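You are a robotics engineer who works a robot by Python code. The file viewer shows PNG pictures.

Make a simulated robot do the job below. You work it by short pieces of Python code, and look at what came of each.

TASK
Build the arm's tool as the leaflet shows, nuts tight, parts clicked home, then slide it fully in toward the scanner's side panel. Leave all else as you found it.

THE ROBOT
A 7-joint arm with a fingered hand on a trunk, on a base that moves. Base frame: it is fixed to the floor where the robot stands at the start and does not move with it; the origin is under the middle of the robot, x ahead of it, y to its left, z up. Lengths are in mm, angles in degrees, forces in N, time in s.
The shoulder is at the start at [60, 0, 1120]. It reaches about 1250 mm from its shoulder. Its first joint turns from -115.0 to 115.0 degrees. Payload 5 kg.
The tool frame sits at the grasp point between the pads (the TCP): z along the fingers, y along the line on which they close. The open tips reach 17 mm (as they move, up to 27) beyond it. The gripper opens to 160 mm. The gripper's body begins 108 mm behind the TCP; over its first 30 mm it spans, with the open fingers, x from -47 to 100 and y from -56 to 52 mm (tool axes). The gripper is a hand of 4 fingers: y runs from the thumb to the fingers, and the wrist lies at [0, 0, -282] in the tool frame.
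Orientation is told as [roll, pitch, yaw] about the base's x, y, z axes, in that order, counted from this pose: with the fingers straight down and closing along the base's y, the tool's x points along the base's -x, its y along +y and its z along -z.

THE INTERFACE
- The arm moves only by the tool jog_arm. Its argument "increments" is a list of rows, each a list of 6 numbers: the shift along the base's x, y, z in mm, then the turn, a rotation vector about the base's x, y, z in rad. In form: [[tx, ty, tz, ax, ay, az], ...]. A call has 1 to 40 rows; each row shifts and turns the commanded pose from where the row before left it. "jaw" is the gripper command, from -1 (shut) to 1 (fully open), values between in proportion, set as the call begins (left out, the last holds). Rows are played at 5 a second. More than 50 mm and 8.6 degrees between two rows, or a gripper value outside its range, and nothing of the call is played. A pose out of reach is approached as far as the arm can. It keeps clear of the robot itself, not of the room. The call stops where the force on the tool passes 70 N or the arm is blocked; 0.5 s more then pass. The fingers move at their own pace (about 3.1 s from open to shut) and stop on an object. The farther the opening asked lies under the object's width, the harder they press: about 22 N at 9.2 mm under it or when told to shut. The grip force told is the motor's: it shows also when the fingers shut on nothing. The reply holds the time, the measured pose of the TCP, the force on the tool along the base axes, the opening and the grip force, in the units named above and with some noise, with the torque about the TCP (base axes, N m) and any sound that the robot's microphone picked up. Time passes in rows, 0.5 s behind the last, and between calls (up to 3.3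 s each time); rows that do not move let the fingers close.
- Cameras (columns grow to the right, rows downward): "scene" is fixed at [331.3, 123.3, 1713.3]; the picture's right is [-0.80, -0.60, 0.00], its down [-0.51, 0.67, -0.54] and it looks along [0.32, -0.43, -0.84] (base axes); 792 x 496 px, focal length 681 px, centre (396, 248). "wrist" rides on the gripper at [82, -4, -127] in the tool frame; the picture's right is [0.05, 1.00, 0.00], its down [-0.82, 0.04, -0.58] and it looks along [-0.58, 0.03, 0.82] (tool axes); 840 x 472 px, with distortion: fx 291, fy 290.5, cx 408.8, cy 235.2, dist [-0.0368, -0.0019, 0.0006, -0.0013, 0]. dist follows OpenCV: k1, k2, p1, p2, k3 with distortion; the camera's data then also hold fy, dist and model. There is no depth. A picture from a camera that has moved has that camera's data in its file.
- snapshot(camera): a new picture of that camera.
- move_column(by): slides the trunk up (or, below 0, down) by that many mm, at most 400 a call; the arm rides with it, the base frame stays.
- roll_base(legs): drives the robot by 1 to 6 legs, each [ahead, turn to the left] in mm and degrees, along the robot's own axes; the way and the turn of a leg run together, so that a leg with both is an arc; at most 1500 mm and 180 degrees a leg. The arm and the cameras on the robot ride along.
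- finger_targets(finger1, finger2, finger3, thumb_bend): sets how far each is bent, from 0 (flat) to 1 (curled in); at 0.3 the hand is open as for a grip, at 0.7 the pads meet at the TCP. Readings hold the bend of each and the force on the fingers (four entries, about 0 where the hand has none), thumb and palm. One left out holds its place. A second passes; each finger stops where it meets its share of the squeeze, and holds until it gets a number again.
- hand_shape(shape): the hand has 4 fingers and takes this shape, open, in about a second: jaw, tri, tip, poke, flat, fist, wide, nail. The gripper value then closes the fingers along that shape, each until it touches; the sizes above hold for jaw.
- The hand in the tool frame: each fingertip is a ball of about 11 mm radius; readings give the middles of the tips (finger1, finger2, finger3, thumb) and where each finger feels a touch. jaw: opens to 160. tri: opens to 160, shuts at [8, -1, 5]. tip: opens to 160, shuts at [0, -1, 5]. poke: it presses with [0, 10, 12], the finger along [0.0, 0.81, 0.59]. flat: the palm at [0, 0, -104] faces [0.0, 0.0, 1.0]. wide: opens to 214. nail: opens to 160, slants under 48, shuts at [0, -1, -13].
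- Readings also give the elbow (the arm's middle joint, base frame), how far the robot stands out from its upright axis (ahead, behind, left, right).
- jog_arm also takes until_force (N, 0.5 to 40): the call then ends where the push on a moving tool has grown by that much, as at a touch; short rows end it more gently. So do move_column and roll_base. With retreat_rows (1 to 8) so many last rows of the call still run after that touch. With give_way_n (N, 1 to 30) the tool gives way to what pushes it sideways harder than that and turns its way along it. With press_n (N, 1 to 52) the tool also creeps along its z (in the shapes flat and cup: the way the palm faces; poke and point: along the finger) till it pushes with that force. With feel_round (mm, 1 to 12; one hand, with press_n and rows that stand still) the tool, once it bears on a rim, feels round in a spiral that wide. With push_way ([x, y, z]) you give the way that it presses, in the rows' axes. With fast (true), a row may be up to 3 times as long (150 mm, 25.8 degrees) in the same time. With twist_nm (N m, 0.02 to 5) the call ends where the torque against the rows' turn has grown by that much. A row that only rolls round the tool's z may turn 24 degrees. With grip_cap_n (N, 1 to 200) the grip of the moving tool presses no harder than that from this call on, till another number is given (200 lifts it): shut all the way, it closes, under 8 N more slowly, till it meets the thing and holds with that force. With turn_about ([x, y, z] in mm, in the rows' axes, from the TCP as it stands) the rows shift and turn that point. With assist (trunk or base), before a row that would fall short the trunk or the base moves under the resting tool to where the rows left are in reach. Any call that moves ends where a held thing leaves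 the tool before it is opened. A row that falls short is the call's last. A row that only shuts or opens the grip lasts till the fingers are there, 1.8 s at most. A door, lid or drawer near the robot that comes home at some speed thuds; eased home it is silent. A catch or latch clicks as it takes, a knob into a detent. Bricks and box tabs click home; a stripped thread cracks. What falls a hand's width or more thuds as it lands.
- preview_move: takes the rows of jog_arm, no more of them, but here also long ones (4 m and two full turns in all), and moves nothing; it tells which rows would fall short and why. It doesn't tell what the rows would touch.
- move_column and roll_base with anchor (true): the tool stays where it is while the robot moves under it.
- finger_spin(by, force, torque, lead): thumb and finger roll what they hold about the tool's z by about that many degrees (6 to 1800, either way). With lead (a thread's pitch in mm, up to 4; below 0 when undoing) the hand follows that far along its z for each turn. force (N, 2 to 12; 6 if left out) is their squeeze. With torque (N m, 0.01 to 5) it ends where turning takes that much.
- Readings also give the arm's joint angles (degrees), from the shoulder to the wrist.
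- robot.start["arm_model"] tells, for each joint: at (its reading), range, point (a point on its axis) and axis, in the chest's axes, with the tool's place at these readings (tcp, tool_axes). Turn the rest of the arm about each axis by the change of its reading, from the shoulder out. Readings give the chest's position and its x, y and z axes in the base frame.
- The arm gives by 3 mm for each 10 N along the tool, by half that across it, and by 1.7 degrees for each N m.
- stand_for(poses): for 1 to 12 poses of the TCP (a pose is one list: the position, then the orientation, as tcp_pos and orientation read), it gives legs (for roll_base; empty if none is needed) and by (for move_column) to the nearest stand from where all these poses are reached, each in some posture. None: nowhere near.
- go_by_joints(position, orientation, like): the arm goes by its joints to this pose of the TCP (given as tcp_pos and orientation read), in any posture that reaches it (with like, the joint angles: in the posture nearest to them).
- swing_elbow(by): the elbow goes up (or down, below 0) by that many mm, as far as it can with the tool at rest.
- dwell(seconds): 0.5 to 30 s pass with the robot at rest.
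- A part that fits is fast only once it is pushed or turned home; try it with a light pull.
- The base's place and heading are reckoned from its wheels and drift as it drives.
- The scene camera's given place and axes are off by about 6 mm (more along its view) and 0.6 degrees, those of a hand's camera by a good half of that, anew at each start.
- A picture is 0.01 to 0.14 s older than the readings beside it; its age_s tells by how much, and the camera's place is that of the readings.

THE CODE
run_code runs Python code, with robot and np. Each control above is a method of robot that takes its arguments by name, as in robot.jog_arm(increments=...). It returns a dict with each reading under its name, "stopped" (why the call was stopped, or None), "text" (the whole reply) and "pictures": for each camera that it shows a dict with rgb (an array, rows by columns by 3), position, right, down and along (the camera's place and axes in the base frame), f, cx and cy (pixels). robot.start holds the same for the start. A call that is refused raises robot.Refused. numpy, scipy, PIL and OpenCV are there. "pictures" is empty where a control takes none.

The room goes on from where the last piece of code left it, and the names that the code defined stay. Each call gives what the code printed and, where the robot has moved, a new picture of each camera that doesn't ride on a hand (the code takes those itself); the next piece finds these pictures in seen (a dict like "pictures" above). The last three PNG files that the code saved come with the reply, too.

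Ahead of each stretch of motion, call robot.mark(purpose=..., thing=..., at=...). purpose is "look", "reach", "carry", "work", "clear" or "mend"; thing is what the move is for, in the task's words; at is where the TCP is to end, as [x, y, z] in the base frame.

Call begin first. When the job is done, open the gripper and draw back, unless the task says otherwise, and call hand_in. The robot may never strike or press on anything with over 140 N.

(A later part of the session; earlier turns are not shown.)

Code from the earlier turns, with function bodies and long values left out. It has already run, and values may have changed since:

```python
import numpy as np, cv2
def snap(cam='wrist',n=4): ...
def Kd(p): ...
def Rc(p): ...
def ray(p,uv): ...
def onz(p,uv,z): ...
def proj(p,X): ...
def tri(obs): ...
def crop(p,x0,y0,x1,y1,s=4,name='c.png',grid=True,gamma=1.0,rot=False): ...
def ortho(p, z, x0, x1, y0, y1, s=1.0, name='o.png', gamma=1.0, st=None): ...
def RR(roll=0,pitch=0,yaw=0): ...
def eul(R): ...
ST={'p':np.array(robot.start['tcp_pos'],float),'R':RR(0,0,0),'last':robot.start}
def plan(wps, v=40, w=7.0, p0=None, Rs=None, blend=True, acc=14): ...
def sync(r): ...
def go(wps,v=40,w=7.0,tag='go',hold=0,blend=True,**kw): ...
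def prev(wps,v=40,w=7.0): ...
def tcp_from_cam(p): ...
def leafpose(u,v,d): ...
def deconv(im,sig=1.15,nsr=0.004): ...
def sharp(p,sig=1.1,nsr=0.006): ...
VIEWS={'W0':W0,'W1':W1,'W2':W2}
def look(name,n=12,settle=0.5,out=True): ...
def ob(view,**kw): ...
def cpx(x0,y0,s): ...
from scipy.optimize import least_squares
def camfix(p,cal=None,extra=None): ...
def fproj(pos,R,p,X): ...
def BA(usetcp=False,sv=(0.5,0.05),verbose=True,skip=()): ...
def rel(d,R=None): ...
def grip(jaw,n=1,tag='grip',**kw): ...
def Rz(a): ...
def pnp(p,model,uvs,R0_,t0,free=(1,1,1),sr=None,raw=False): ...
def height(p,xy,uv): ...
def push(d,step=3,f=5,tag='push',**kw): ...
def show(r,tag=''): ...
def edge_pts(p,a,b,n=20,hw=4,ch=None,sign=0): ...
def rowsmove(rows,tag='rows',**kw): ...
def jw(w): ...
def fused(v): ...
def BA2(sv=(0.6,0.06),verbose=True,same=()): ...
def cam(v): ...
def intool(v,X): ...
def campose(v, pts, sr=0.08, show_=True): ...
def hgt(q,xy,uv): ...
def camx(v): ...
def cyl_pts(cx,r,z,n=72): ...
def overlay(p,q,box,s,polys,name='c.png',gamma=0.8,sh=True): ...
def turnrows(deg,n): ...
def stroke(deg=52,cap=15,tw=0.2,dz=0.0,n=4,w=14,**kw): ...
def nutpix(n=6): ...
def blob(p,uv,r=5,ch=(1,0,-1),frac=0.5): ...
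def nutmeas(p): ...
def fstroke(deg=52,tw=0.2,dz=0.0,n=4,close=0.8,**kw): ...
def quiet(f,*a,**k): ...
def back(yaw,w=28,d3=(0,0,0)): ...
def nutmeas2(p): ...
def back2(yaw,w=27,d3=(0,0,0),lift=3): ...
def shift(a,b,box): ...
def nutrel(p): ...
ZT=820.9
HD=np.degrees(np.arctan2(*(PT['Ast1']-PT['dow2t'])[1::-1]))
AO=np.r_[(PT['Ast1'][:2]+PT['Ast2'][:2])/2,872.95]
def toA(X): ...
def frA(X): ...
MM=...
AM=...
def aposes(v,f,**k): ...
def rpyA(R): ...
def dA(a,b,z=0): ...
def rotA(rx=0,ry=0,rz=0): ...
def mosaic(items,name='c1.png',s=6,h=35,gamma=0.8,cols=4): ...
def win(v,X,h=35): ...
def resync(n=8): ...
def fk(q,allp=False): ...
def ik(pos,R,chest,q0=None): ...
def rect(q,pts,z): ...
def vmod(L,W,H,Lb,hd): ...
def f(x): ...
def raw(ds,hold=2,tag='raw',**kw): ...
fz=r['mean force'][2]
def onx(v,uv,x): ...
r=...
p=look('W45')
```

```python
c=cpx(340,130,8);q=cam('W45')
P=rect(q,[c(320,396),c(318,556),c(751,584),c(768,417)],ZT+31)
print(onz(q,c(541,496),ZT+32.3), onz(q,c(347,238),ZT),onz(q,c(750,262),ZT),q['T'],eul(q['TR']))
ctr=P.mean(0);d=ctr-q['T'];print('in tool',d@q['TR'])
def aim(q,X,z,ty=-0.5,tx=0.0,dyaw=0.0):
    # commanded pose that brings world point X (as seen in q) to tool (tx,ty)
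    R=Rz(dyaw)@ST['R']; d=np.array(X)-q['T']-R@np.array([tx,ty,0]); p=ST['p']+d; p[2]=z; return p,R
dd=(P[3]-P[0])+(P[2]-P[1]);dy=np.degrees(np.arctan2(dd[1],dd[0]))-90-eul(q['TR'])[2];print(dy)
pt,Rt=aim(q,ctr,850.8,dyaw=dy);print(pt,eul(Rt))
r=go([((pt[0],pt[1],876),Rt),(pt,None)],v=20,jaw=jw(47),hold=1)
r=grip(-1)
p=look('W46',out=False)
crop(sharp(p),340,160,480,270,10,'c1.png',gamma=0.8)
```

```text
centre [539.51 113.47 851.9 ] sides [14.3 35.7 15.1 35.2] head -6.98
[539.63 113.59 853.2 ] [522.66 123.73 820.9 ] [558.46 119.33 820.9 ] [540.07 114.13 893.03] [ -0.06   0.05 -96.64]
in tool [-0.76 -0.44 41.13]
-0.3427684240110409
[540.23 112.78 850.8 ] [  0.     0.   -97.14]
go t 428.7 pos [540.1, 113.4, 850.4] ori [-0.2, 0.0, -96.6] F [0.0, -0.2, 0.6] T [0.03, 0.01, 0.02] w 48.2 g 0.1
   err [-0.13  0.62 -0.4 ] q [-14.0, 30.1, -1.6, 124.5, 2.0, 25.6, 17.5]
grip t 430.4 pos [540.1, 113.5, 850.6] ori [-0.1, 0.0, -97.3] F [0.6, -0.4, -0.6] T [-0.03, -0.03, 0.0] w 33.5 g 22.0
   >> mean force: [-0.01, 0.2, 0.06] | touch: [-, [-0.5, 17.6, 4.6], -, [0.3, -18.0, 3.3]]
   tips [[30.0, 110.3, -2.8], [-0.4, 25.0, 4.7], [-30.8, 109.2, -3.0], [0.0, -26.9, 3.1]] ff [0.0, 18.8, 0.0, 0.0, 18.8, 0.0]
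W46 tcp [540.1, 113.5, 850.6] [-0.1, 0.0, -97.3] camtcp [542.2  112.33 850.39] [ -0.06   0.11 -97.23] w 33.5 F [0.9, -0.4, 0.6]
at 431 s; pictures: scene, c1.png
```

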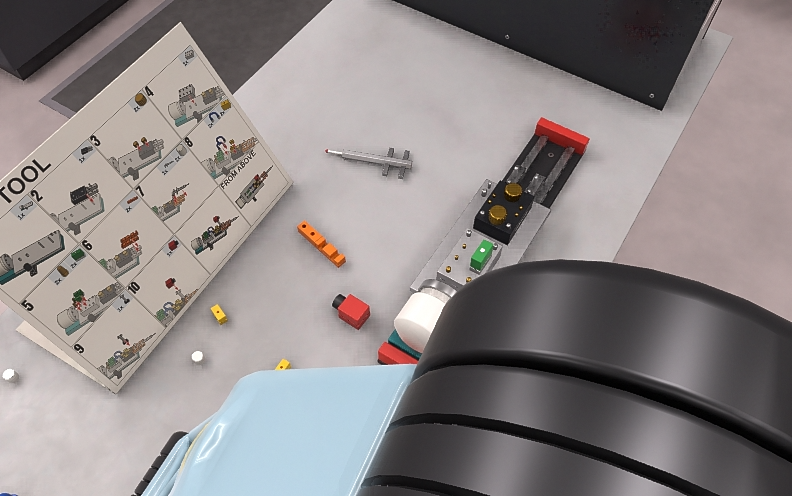

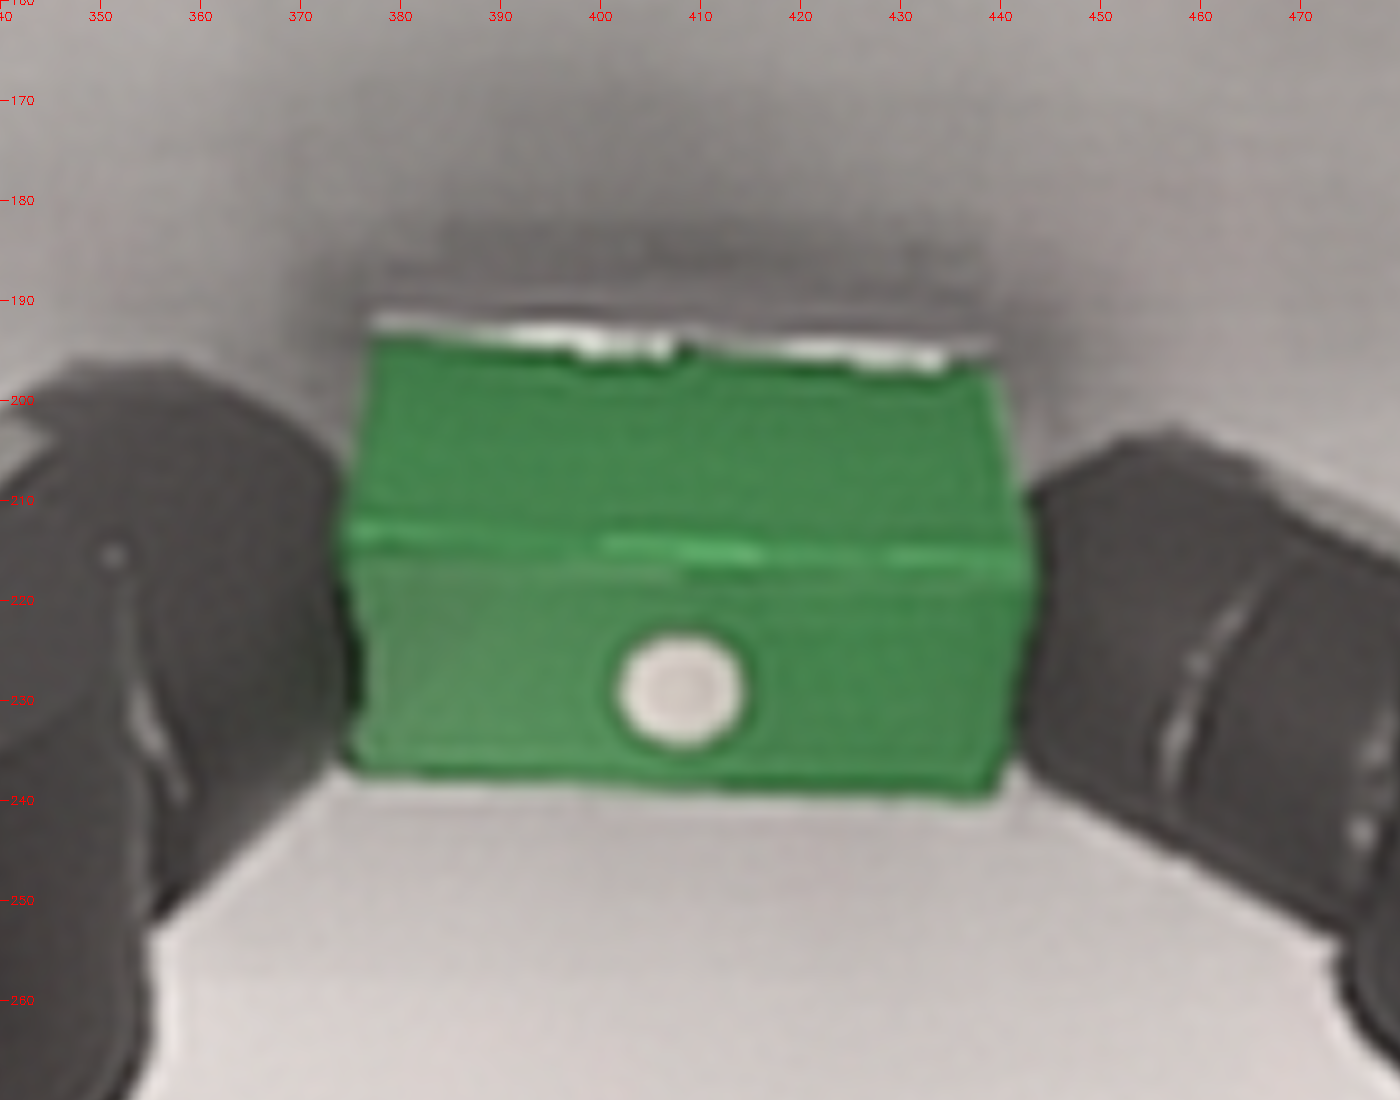

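```python
tg=frA((-102.5,15.9,0))
robot.mark(purpose='carry',thing='green valve',at=[tg[0],tg[1],931])
r=go([rel((0,0,40)),((553,-130,995),RR(0,0,-140)),((tg[0]-2,tg[1]+25,995),RR(0,0,HD-90)),((tg[0],tg[1],955),None)],v=40,hold=1)
p=look('W47')
crop(sharp(p),290,110,510,290,7,'c1.png')
```

```text
go t 434.8 pos [561.5, -349.8, 953.3] ori [0.0, 0.2, -175.4] F [0.6, 1.1, 0.0] T [0.02, 0.01, 0.0] w 33.5 g 21.8
   >> touch: [-, [0.6, 18.2, 5.0], -, [-0.4, -18.1, 3.6]]
   err [-0.96 -0.69 -1.7 ] q [14.4, 31.3, -24.1, 106.2, 17.3, 46.0, 37.6]
W47 tcp [561.5, -349.7, 953.4] [0.0, 0.3, -175.4] camtcp [ 561.45 -350.47  953.37] [   0.05    0.27 -175.51] w 33.5 F [1.0, 0.2, -0.1]
at 435 s; pictures: scene, w.png, c1.png
```

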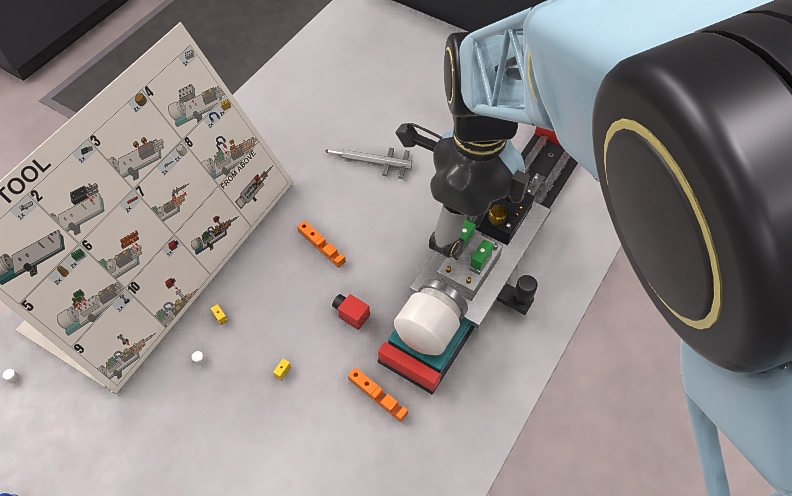

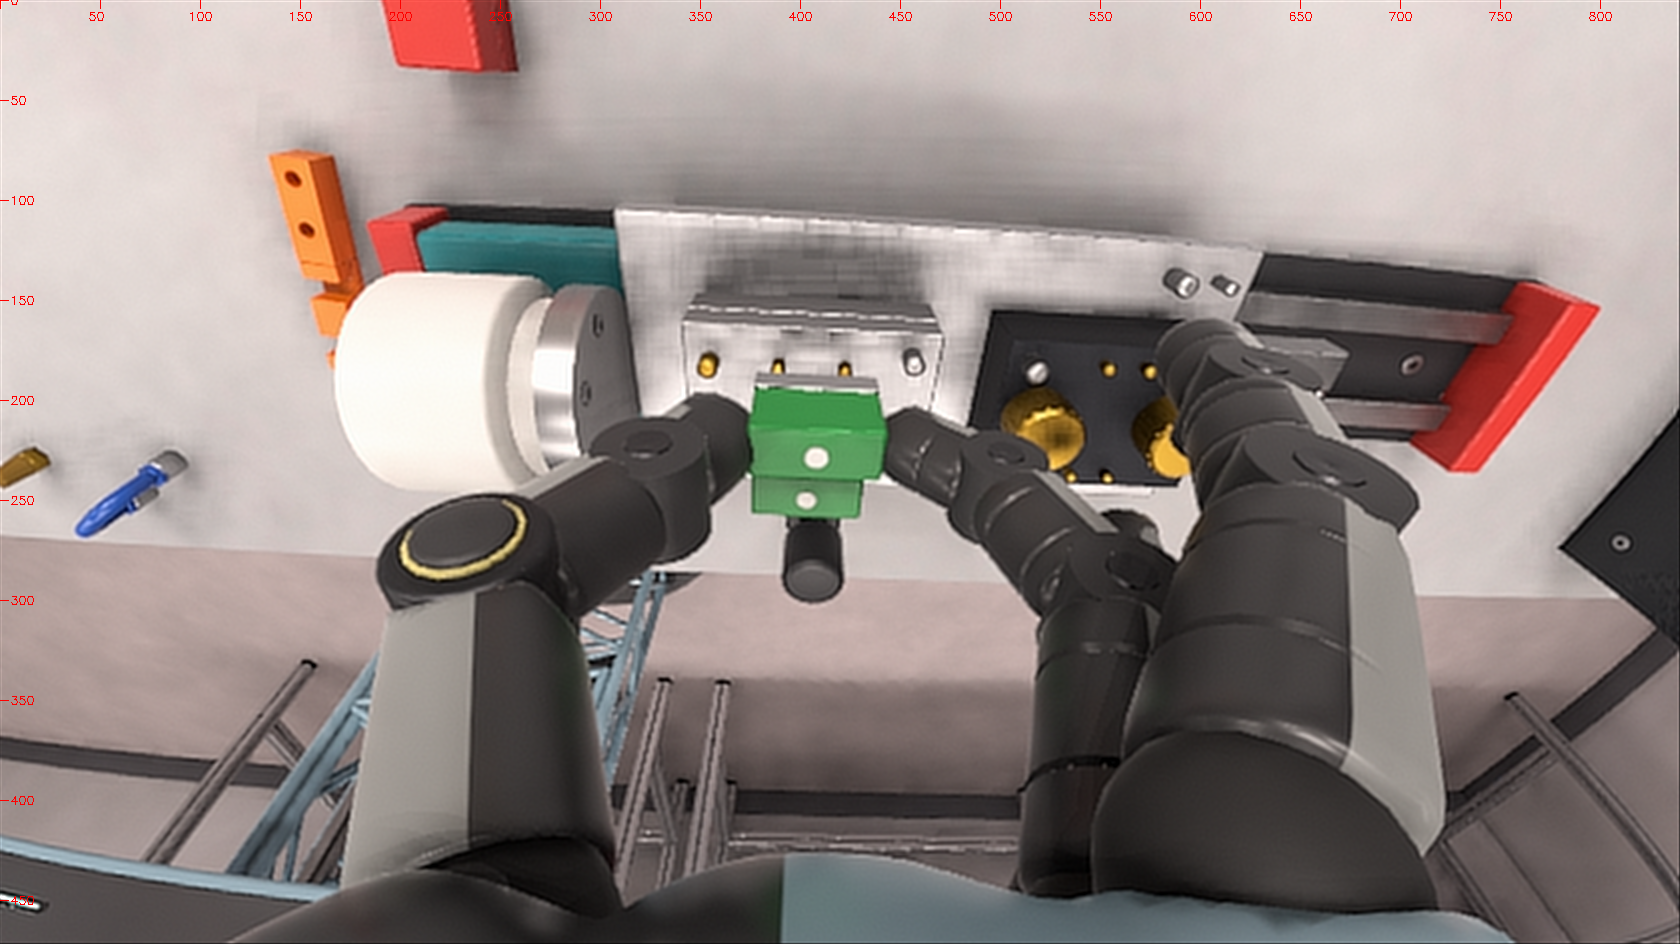

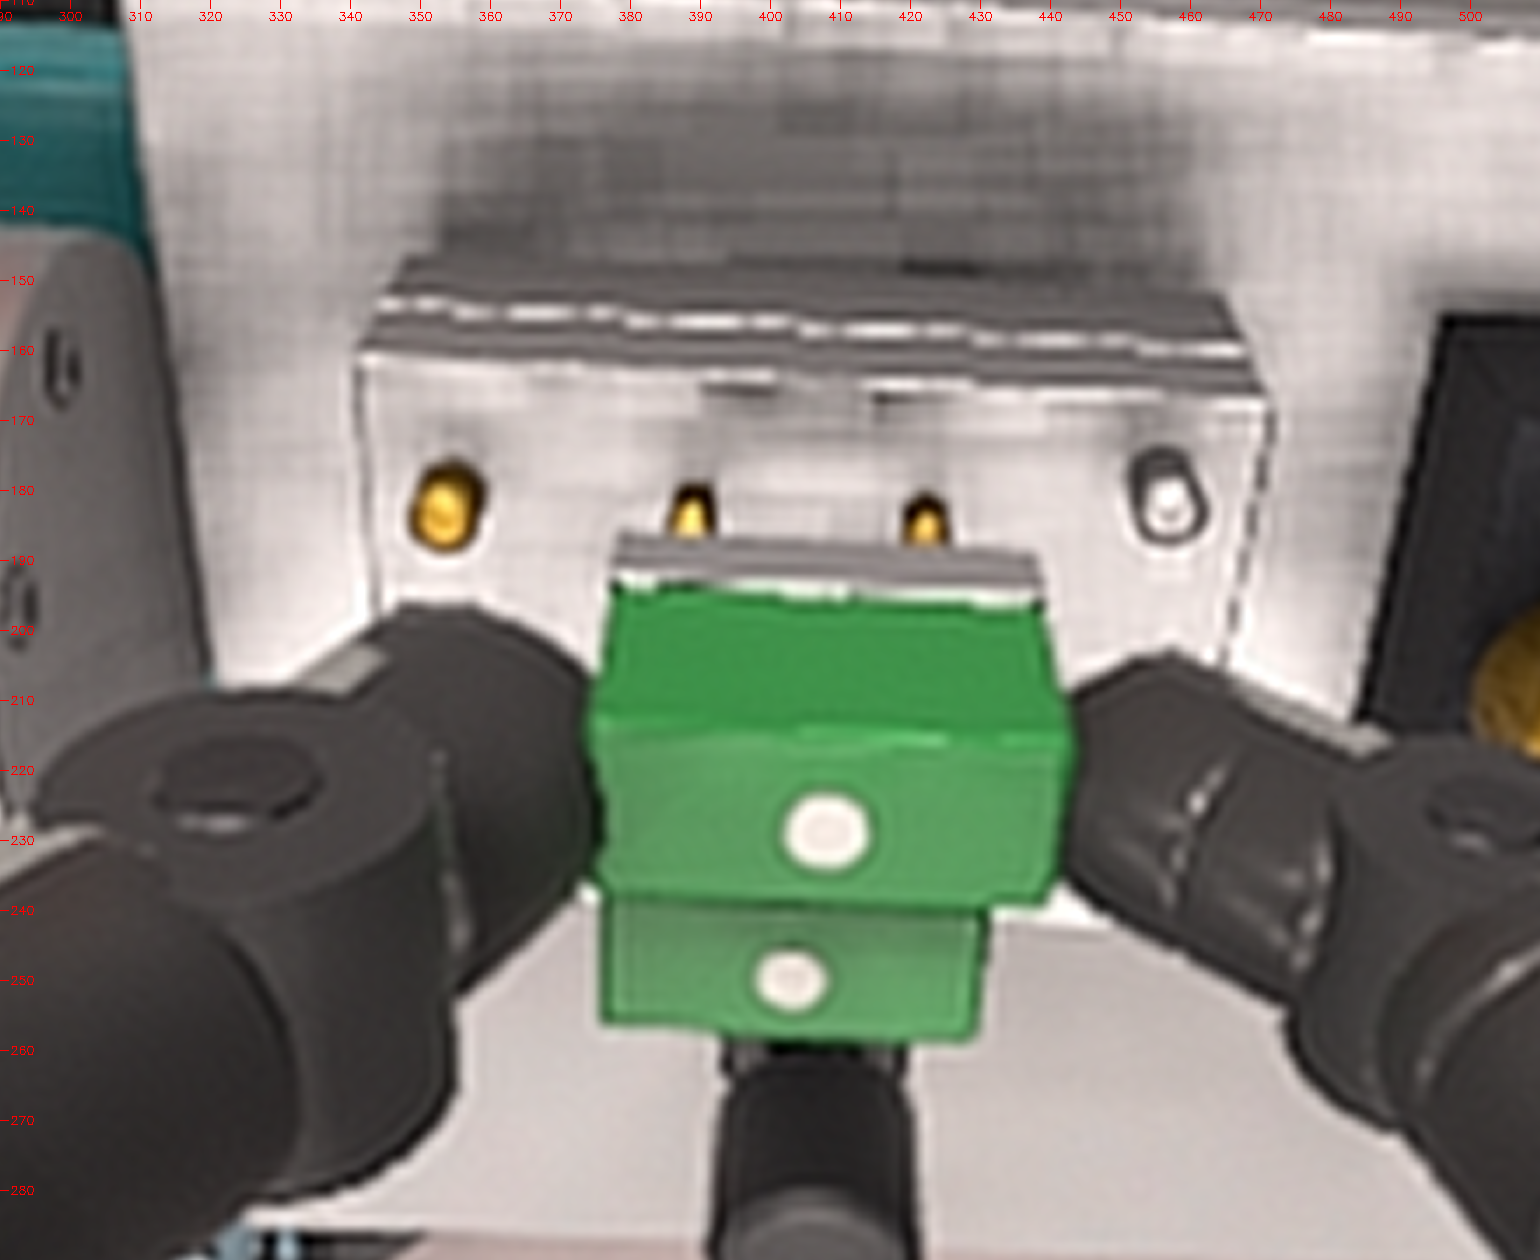

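```python
MC=np.array([-103.0,-0.05,29.0])
for k,v in MM.items(): AM['m_'+k]=tuple(MC+np.array(v))
AM['vdL']=(-103.0,-16.0,29+32.4)
crop(sharp(VIEWS['W47']),480,110,650,260,8,'c2.png',gamma=0.8)
c=cpx(290,110,7)
def held(v,model,uvs,yaw,z=ZT,sz=0.5):
    # pose (in the camera frame) of a part that stands upright on the table in view v
    q=cam(v);M=np.array(model,float);U=np.array(uvs,float)
    def f(x): return np.r_[(proj(q,M@Rz(x[3]).T+x[:3])-U).ravel()/0.45,(x[2]-z)/sz]
    s=least_squares(f,np.r_[q['T'][:2],z,yaw]);print(' held',s.x,'tool',(s.x[:3]-q['T'])@q['TR'],'res',np.round(s.fun[:-1]*0.45,1))
    return (s.x[:3]-q['position'])@Rc(q),Rc(q).T@Rz(s.x[3])
def where(q,h):
    tw=q['position']+Rc(q)@h[0];Rw=Rc(q)@h[1];print(' part in A',toA(tw),rpyA(Rw));return toA(tw),rpyA(Rw)
L,W,H=17.7,7.6,31.0
VM2=[(-L,W,H),(L,W,H),(L,-W,H),(-L,-W,H),(0,0,H+1.4),(-L-0.4,W+0.4,0),(L+0.4,W+0.4,0)]
c6=cpx(340,160,10)
hB=held('W46',VM2,[c6(340,533),c6(1040,562),c6(1000,803),c6(345,780),c6(681,691),c(619,532),c(1036,554)],-7)
```

```text
held [541.17 112.59 820.65  -6.82] tool [-0.4   0.21 30.03] res [-0.2  0.4 -0.8  0.4  0.   0.1 -0.  -0.2 -0.2 -0.1  0.1 -0.1  1.3 -0.5]
at 435 s; pictures: c2.png
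```

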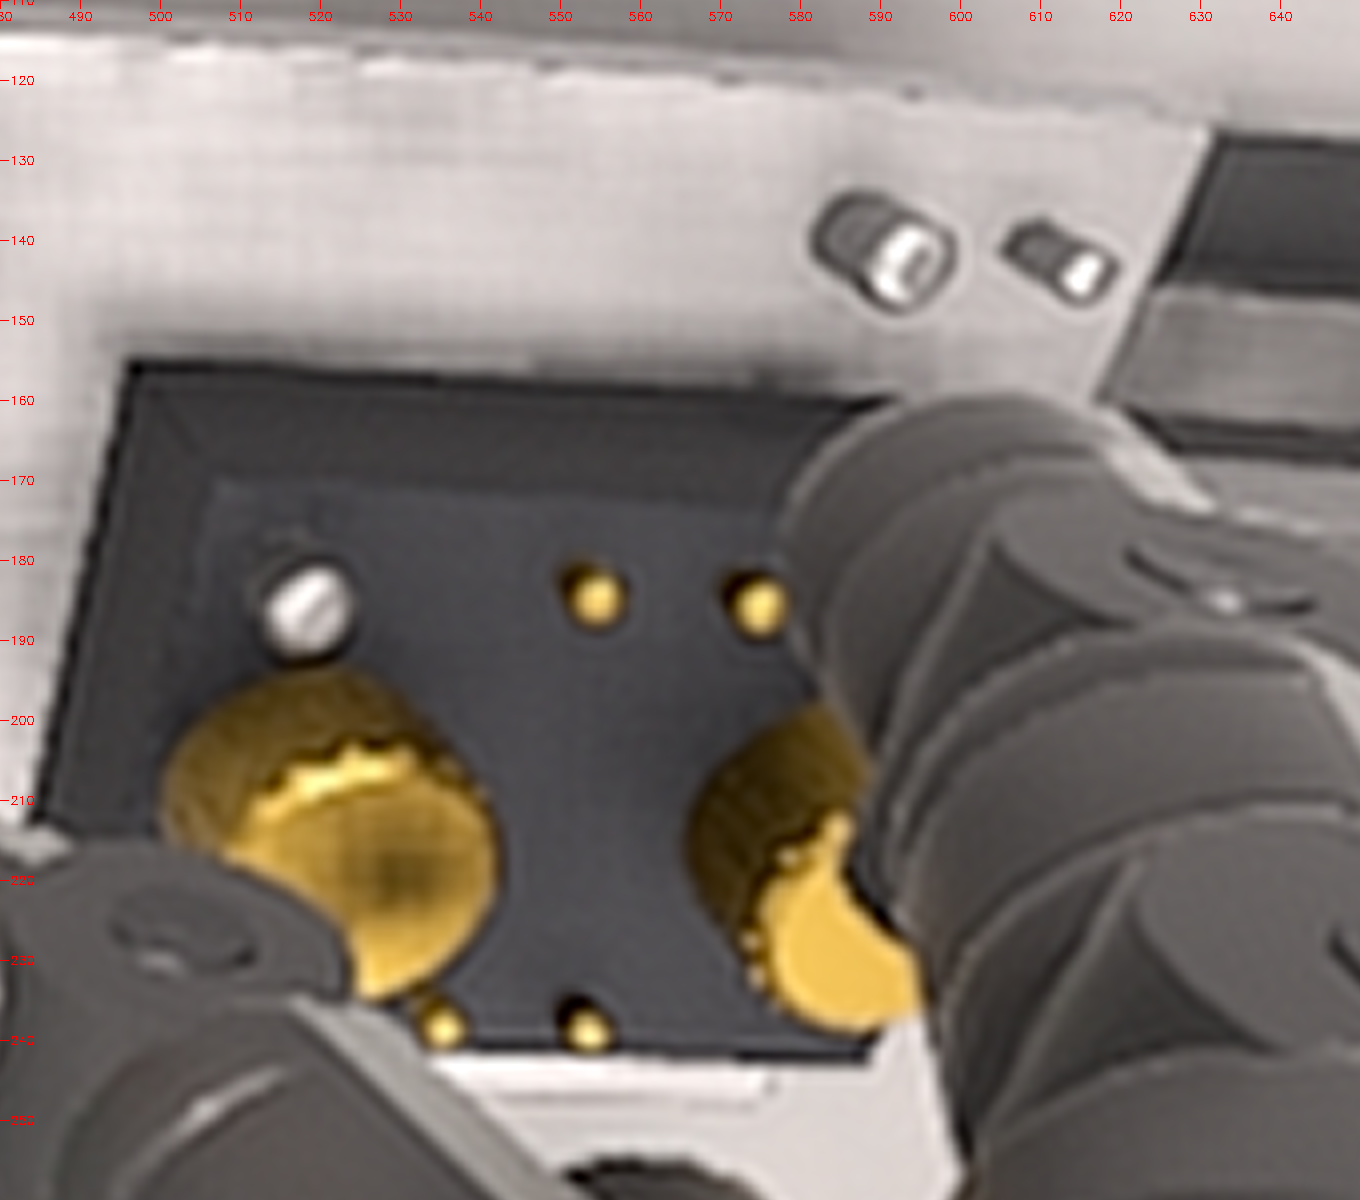

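```python
c2=cpx(480,110,8)
F={'m_sR':c(443,517),'m_v1R':c(691,524),'m_v2R':c(927,534),'m_hR':c(1170,509),'m_cRR':c(356,354),'m_cFR':c(1275,400),'vdL':c(792,981),'hR':c2(309,612),'s1R':c2(597,600),'s2R':c2(760,608),'s1L':c2(442,1028),'s2L':c2(589,1031),'pA':c2(913,268),'pB':c2(1088,275),'bbRR':c2(127,358),'cFR':c2(1216,126)}
q=aposes('W47',F)
where(q,hB)
for k in ['m_sR','m_v1R','m_v2R','m_hR','vdL']: print(k,toA(onz(q,F[k],AO[2]+AM[k][2])),np.array(AM[k]))
print(toA(onz(q,c(826,832),q['T'][2]-30.03+32.4)))
```

```text
campose W47 [-0.54 -0.18 -0.67  0.04 -0.04 -0.  ] T [ 561.03 -350.13  952.79] res [0.4 0.6 0.9 0.9 0.5 1.  0.7 0.4 0.2 0.2 0.9 1.3 0.7 0.5 0.7 1. ]
 part in A [-101.39   14.17   49.8 ] [ 0.26 -0.07  0.37]
m_sR [-137.06   16.03   36.2 ] [-137.3    15.85   36.2 ]
m_v1R [-114.34   16.09   35.3 ] [-114.    15.9   35.3]
m_v2R [-92.48  16.26  35.3 ] [-92.   15.9  35.3]
m_hR [-70.76  21.    37.4 ] [-70.2   20.85  37.4 ]
vdL [-103.12  -16.57   61.4 ] [-103.   -16.    61.4]
[-101.39   14.1    82.21]
at 435 s; pictures: none, as the robot has not moved
```

```python
robot.mark(purpose='work',thing='green valve',at=[564,-347,932])
r=go([(ST['p']+dA(-1.85,1.9,-11.5),rotA(0,0,-0.2)@ST['R'])],v=6,hold=1)
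r=push((0,0,-9),step=1.5,f=4)
p=look('W48',settle=0,out=False)
crop(sharp(p),290,110,510,290,7,'c1.png')
```

```text
go t 436.1 pos [563.0, -347.8, 944.5] ori [0.0, 0.2, -175.4] F [0.2, -0.3, 0.6] T [-0.02, 0.0, 0.01] w 33.5 g 21.5
   >> touch: [-, [-0.1, 17.7, 4.6], -, [-0.1, -18.1, 3.2]]
   err [-1.2  -0.69  1.  ] q [14.4, 32.1, -23.8, 106.5, 17.8, 44.9, 37.6]
push t 437.7 pos [565.1, -347.0, 939.1] ori [0.1, 0.2, -175.4] F [0.9, 0.0, 0.9] T [-0.01, 0.0, -0.03] w 33.5 g 22.1
   >> touch: [-, [-0.4, 17.9, 5.2], -, [0.4, -18.2, 2.9]] | stopped in row 6: the force on the tool changed by as much as was asked; the commanded pose now lies on the row's line, as far along as the tool got
W48 tcp [565.1, -347.0, 939.1] [0.1, 0.2, -175.4] camtcp [ 564.41 -348.8   938.9 ] [   0.12    0.33 -175.45] w 33.5 F [0.9, 0.0, 0.9]
at 438 s; pictures: scene, c1.png
```

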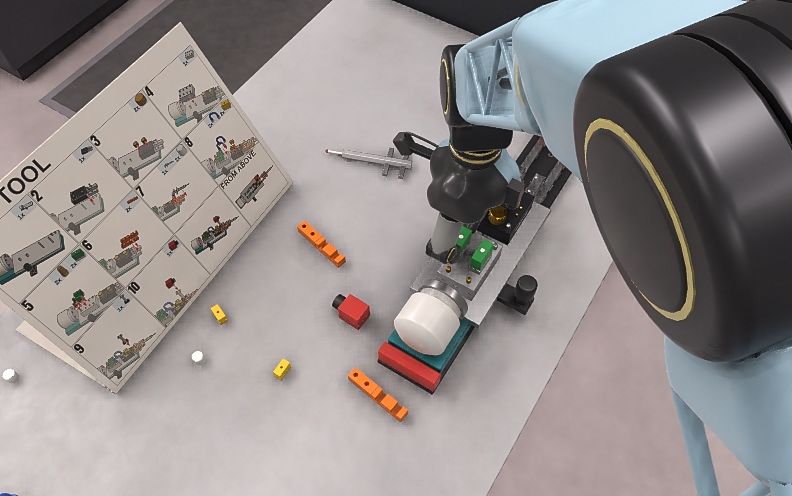

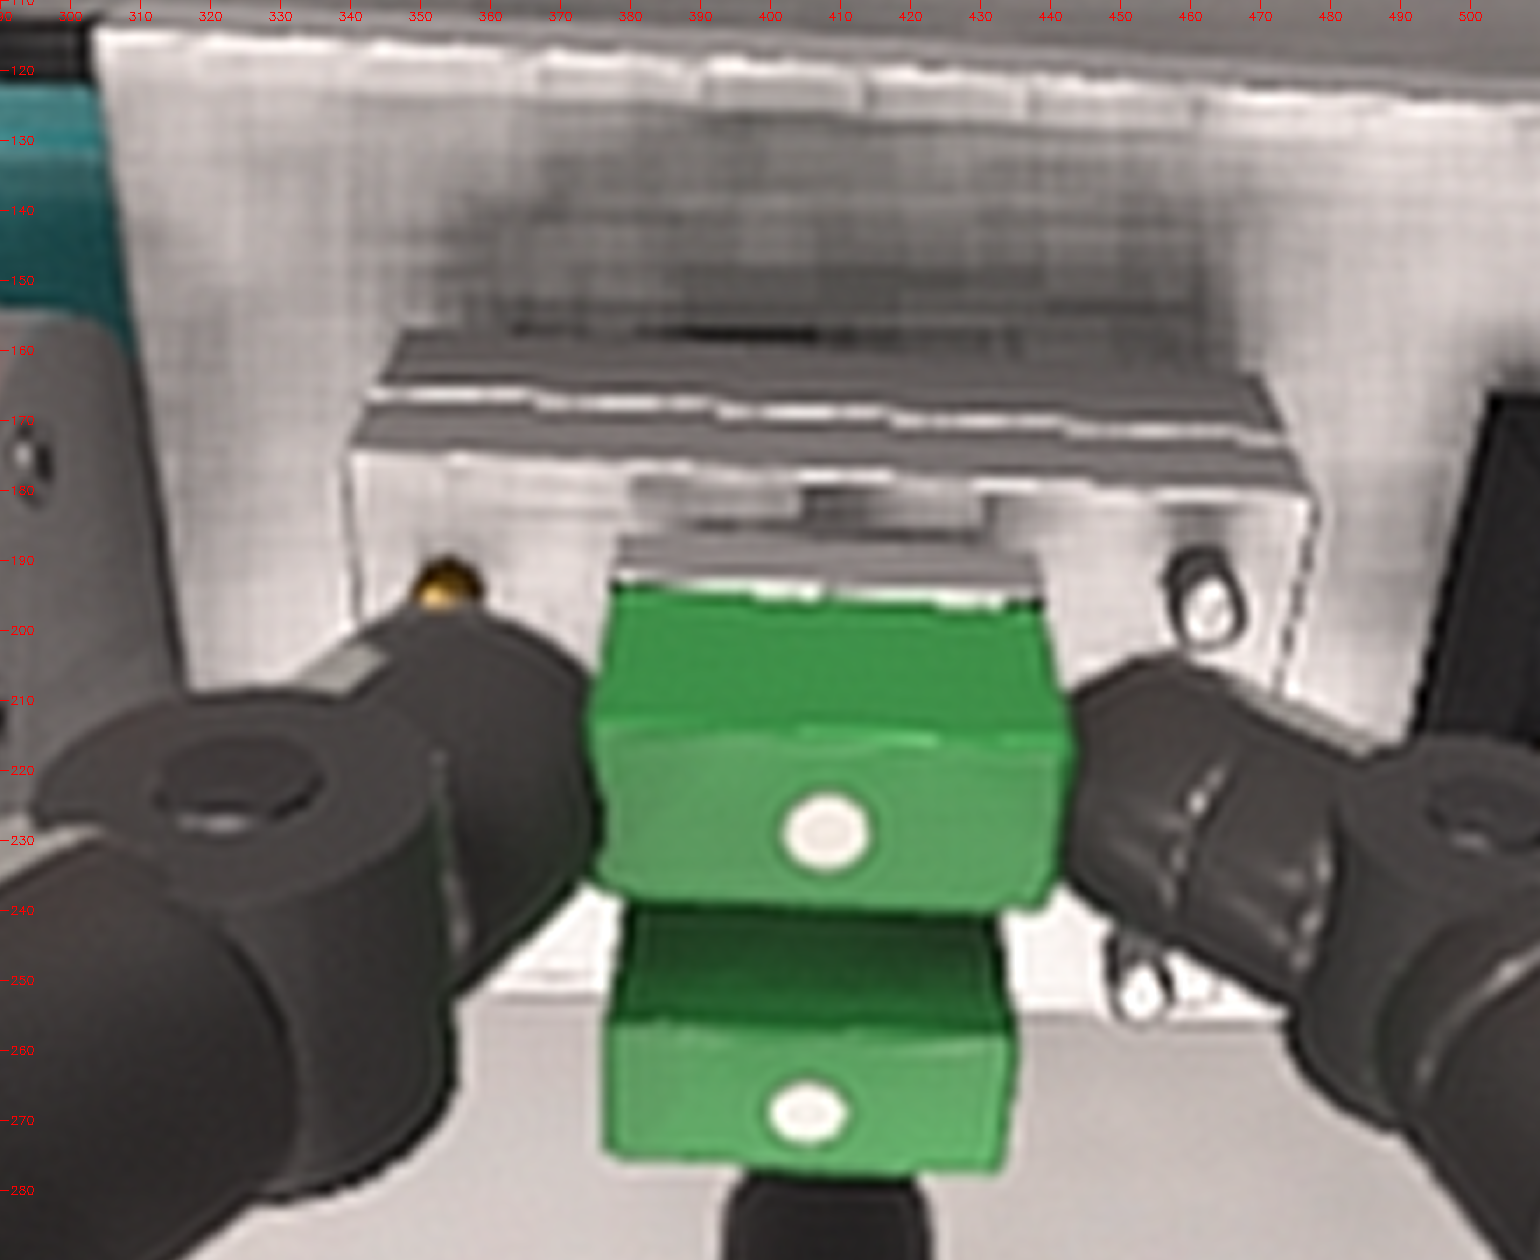

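```python
crop(sharp(VIEWS['W48']),480,110,650,260,8,'c2.png',gamma=0.8)
F={'m_hR':c(1211,611),'m_hL':c(1142,994),'m_cRR':c(346,449),'m_cFR':c(1318,496),'vdL':c(807,1113),'cRR':c(92,30)}
q=aposes('W48',F)
where(q,hB)
for k in ['m_hL','m_hR','vdL']: print(k,toA(onz(q,F[k],AO[2]+AM[k][2])),np.array(AM[k]))
```

```text
campose W48 [-0.61 -0.37 -0.29 -0.01  0.    0.  ] T [ 564.18 -348.2   938.9 ] res [0.7 0.2 0.5 0.5 1.  0.2]
 part in A [-102.99   17.44   35.91] [ 0.21 -0.2   0.41]
m_hL [-70.24 -21.07  37.4 ] [-70.2  -20.95  37.4 ]
m_hR [-70.19  21.29  37.4 ] [-70.2   20.85  37.4 ]
vdL [-103.02  -16.85   61.4 ] [-103.   -16.    61.4]
at 438 s; pictures: c2.png
```

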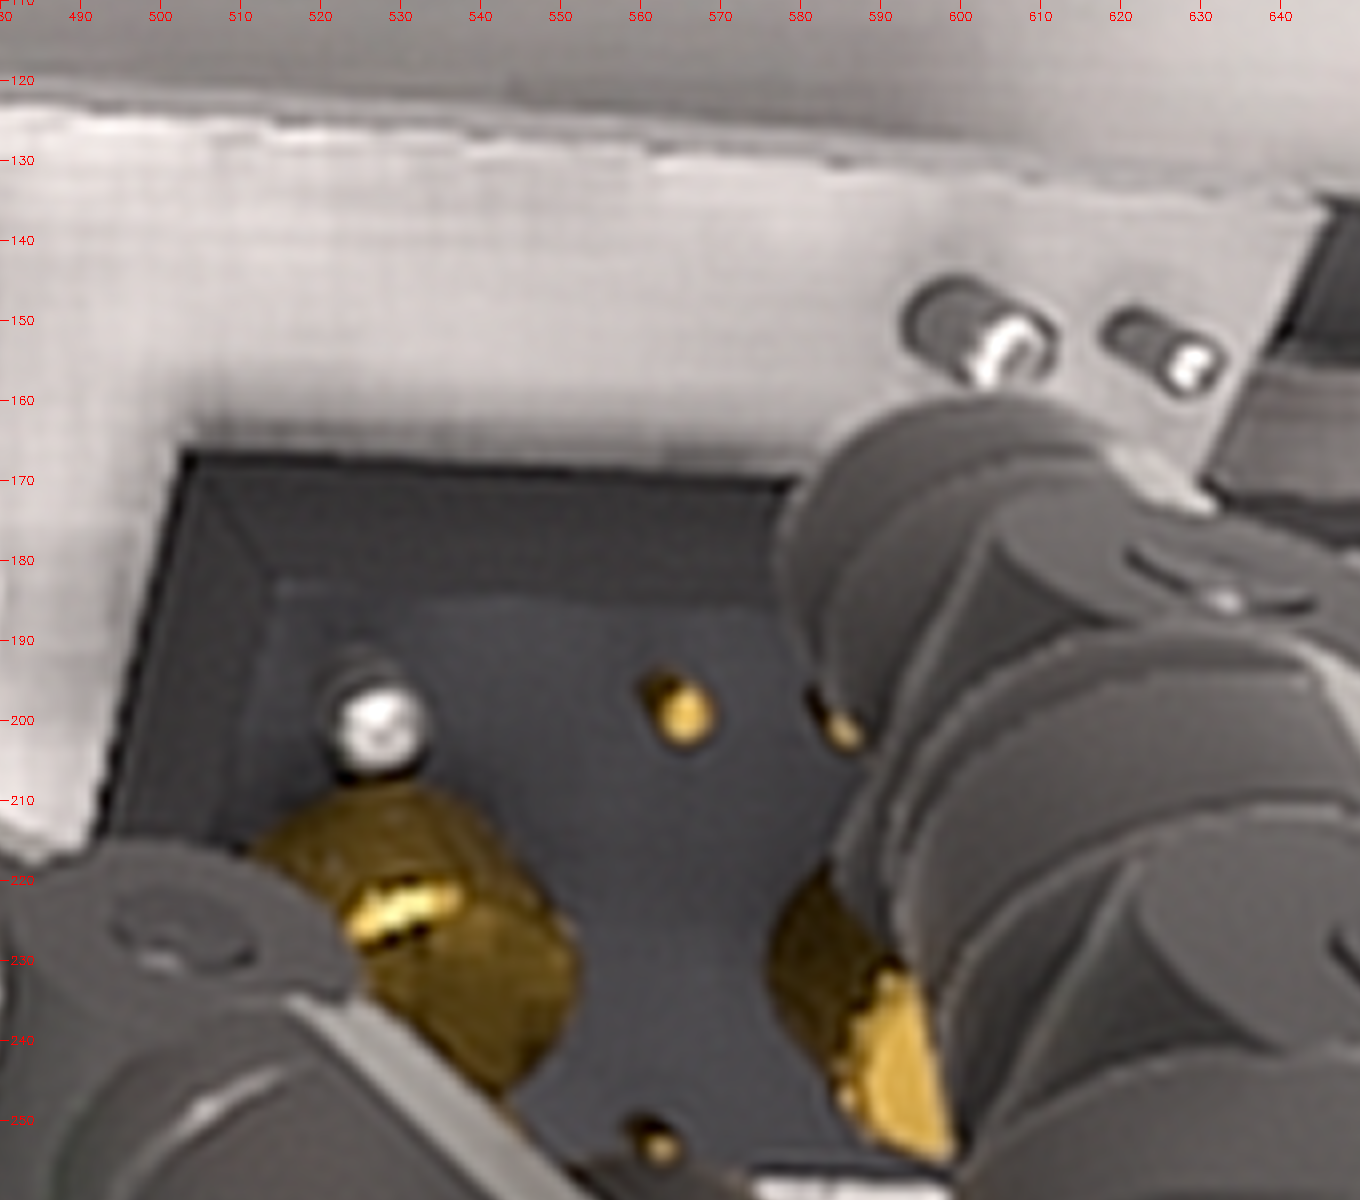

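```python
r=raw([dA(-0.1,-1.3,0.2),(0,0,0),(0,0,-1.2),(0,0,-1.2),(0,0,-1.2)],hold=3)
p=look('W49',settle=0,out=False)
crop(sharp(p),290,110,510,290,7,'c1.png')
```

```text
raw t 439.4 pos [562.2, -347.4, 938.2] ori [0.0, 0.3, -175.4] F [-0.4, -0.7, 6.7] T [-0.03, 0.04, 0.03] w 33.5 g 22.4
   >> mean force: [-0.69, -0.32, 6.28] | touch: [-, [-0.2, 18.4, 5.0], -, [0.4, -18.3, 3.1]]
W49 tcp [562.2, -347.4, 938.2] [0.0, 0.3, -175.4] camtcp [ 561.6  -348.47  935.8 ] [   0.14    0.32 -175.5 ] w 33.5 F [-0.4, -0.7, 6.7]
at 439 s; pictures: scene, c1.png
```

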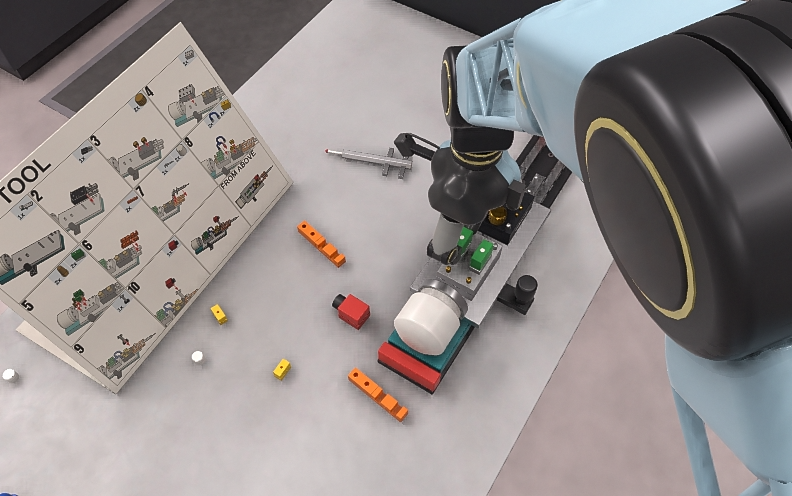

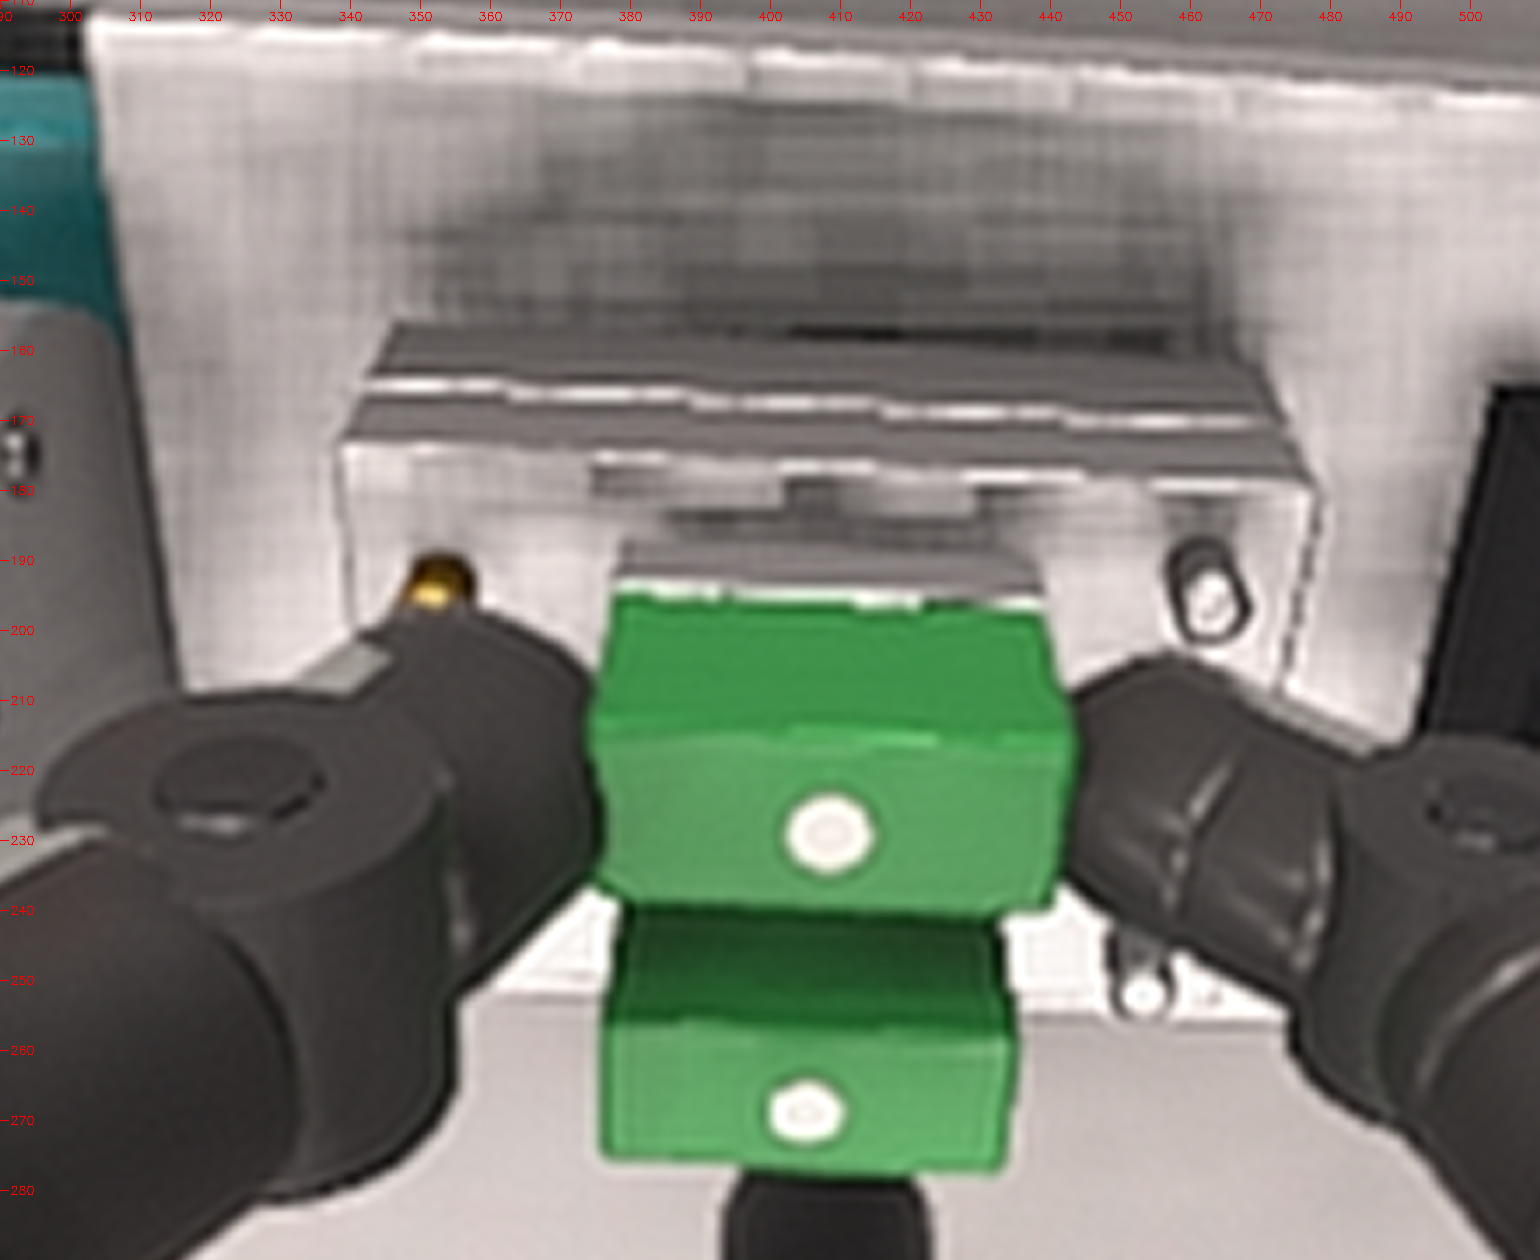

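```python
crop(sharp(VIEWS['W49']),480,110,650,260,8,'c2.png',gamma=0.8)
F={'m_hR':c(1213,605),'m_hL':c(1143,992),'m_cRR':c(338,440),'m_cFR':c(1320,487),'vdL':c(805,1113),'cRR':c(84,22)}
q=aposes('W49',F)
where(q,hB)
for k in ['m_hL','m_hR','vdL']: print(k,toA(onz(q,F[k],AO[2]+AM[k][2])),np.array(AM[k]))
print(ST['last']['text'])
```

```text
campose W49 [ 0.94 -0.68 -0.19 -0.01 -0.03 -0.02] T [ 562.94 -348.55  937.72] res [0.6 0.2 0.3 0.7 1.3 0.2]
 part in A [-102.75   16.21   34.74] [ 0.28 -0.18  0.36]
m_hL [-70.25 -21.11  37.4 ] [-70.2  -20.95  37.4 ]
m_hR [-70.14  21.22  37.4 ] [-70.2   20.85  37.4 ]
vdL [-103.    -17.03   61.4 ] [-103.   -16.    61.4]
clock: 439.4
tcp_pos: [562.2, -347.4, 938.2]
orientation: [0.0, 0.3, -175.4]
force: [-0.4, -0.7, 6.7]
mean force: [-0.69, -0.32, 6.28]
torque: [-0.03, 0.04, 0.03]
gripper_width: 33.5
grip_force: 22.4
shape: tip
bend: [0.27, 0.63, 0.27, 0.62]
finger forces: [0.0, 20.5, 0.0, 0.0, 20.3, 0.0]
fingertips: [[30.0, 94.3, 4.0], [-0.4, 25.0, 4.7], [-30.7, 94.2, 4.2], [0.0, -26.9, 3.1]]
touch: [-, [-0.2, 18.4, 5.0], -, [0.4, -18.3, 3.1]]
joint angles: [14.7, 32.5, -23.6, 106.6, 18.0, 44.4, 37.3]
elbow: [316.7, -95.1, 1518.9]
joints allow a turn about the tool's z of: [170.0, -270.0]
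trunk travel left (down, up): [-475.0, 515.0]
robot x, y, heading: [-29.6, -3.9, -0.2]
stands out: [701.0, 310.0, 350.0, 455.0]
chest position: [-31.9, -0.2, 1120.4]
chest axes: [[1.0, -0.0032, 0.0002], [0.0032, 1.0, -0.0001], [-0.0002, 0.0001, 1.0]]
at 439 s; pictures: c2.png
```

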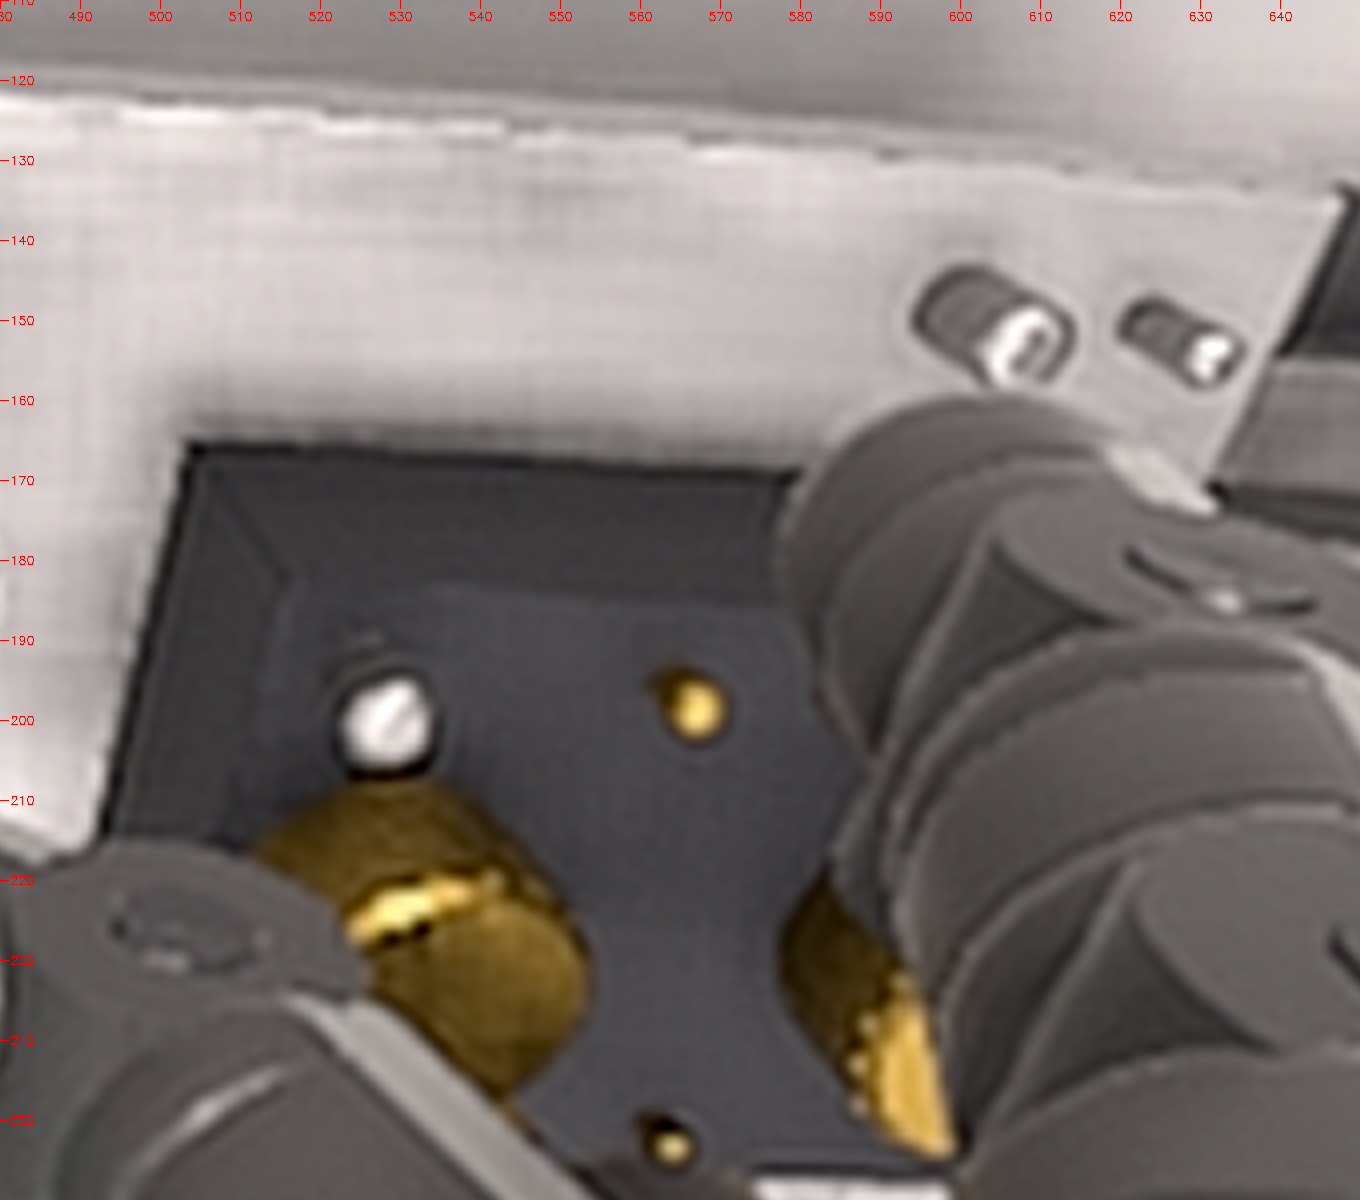

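```python
r=raw([dA(-0.2,-0.2,-1.5)]+[(0,0,-1.5)]*4,hold=3)
p=look('W50',settle=0,out=False)
crop(sharp(p),290,110,510,290,7,'c1.png')
```

```text
raw t 441.1 pos [561.8, -348.7, 931.8] ori [0.0, 0.3, -175.4] F [-0.9, -0.6, 9.4] T [-0.01, 0.02, 0.04] w 33.4 g 22.4
   >> mean force: [-0.75, 0.28, 11.64] | touch: [-, [0.4, 17.8, 4.9], -, [0.0, -17.8, 3.5]]
W50 tcp [561.8, -348.7, 931.8] [0.0, 0.3, -175.4] camtcp [ 562.2  -349.18  931.63] [   0.1     0.23 -175.45] w 33.4 F [-0.9, -0.6, 9.4]
at 441 s; pictures: scene, c1.png
```

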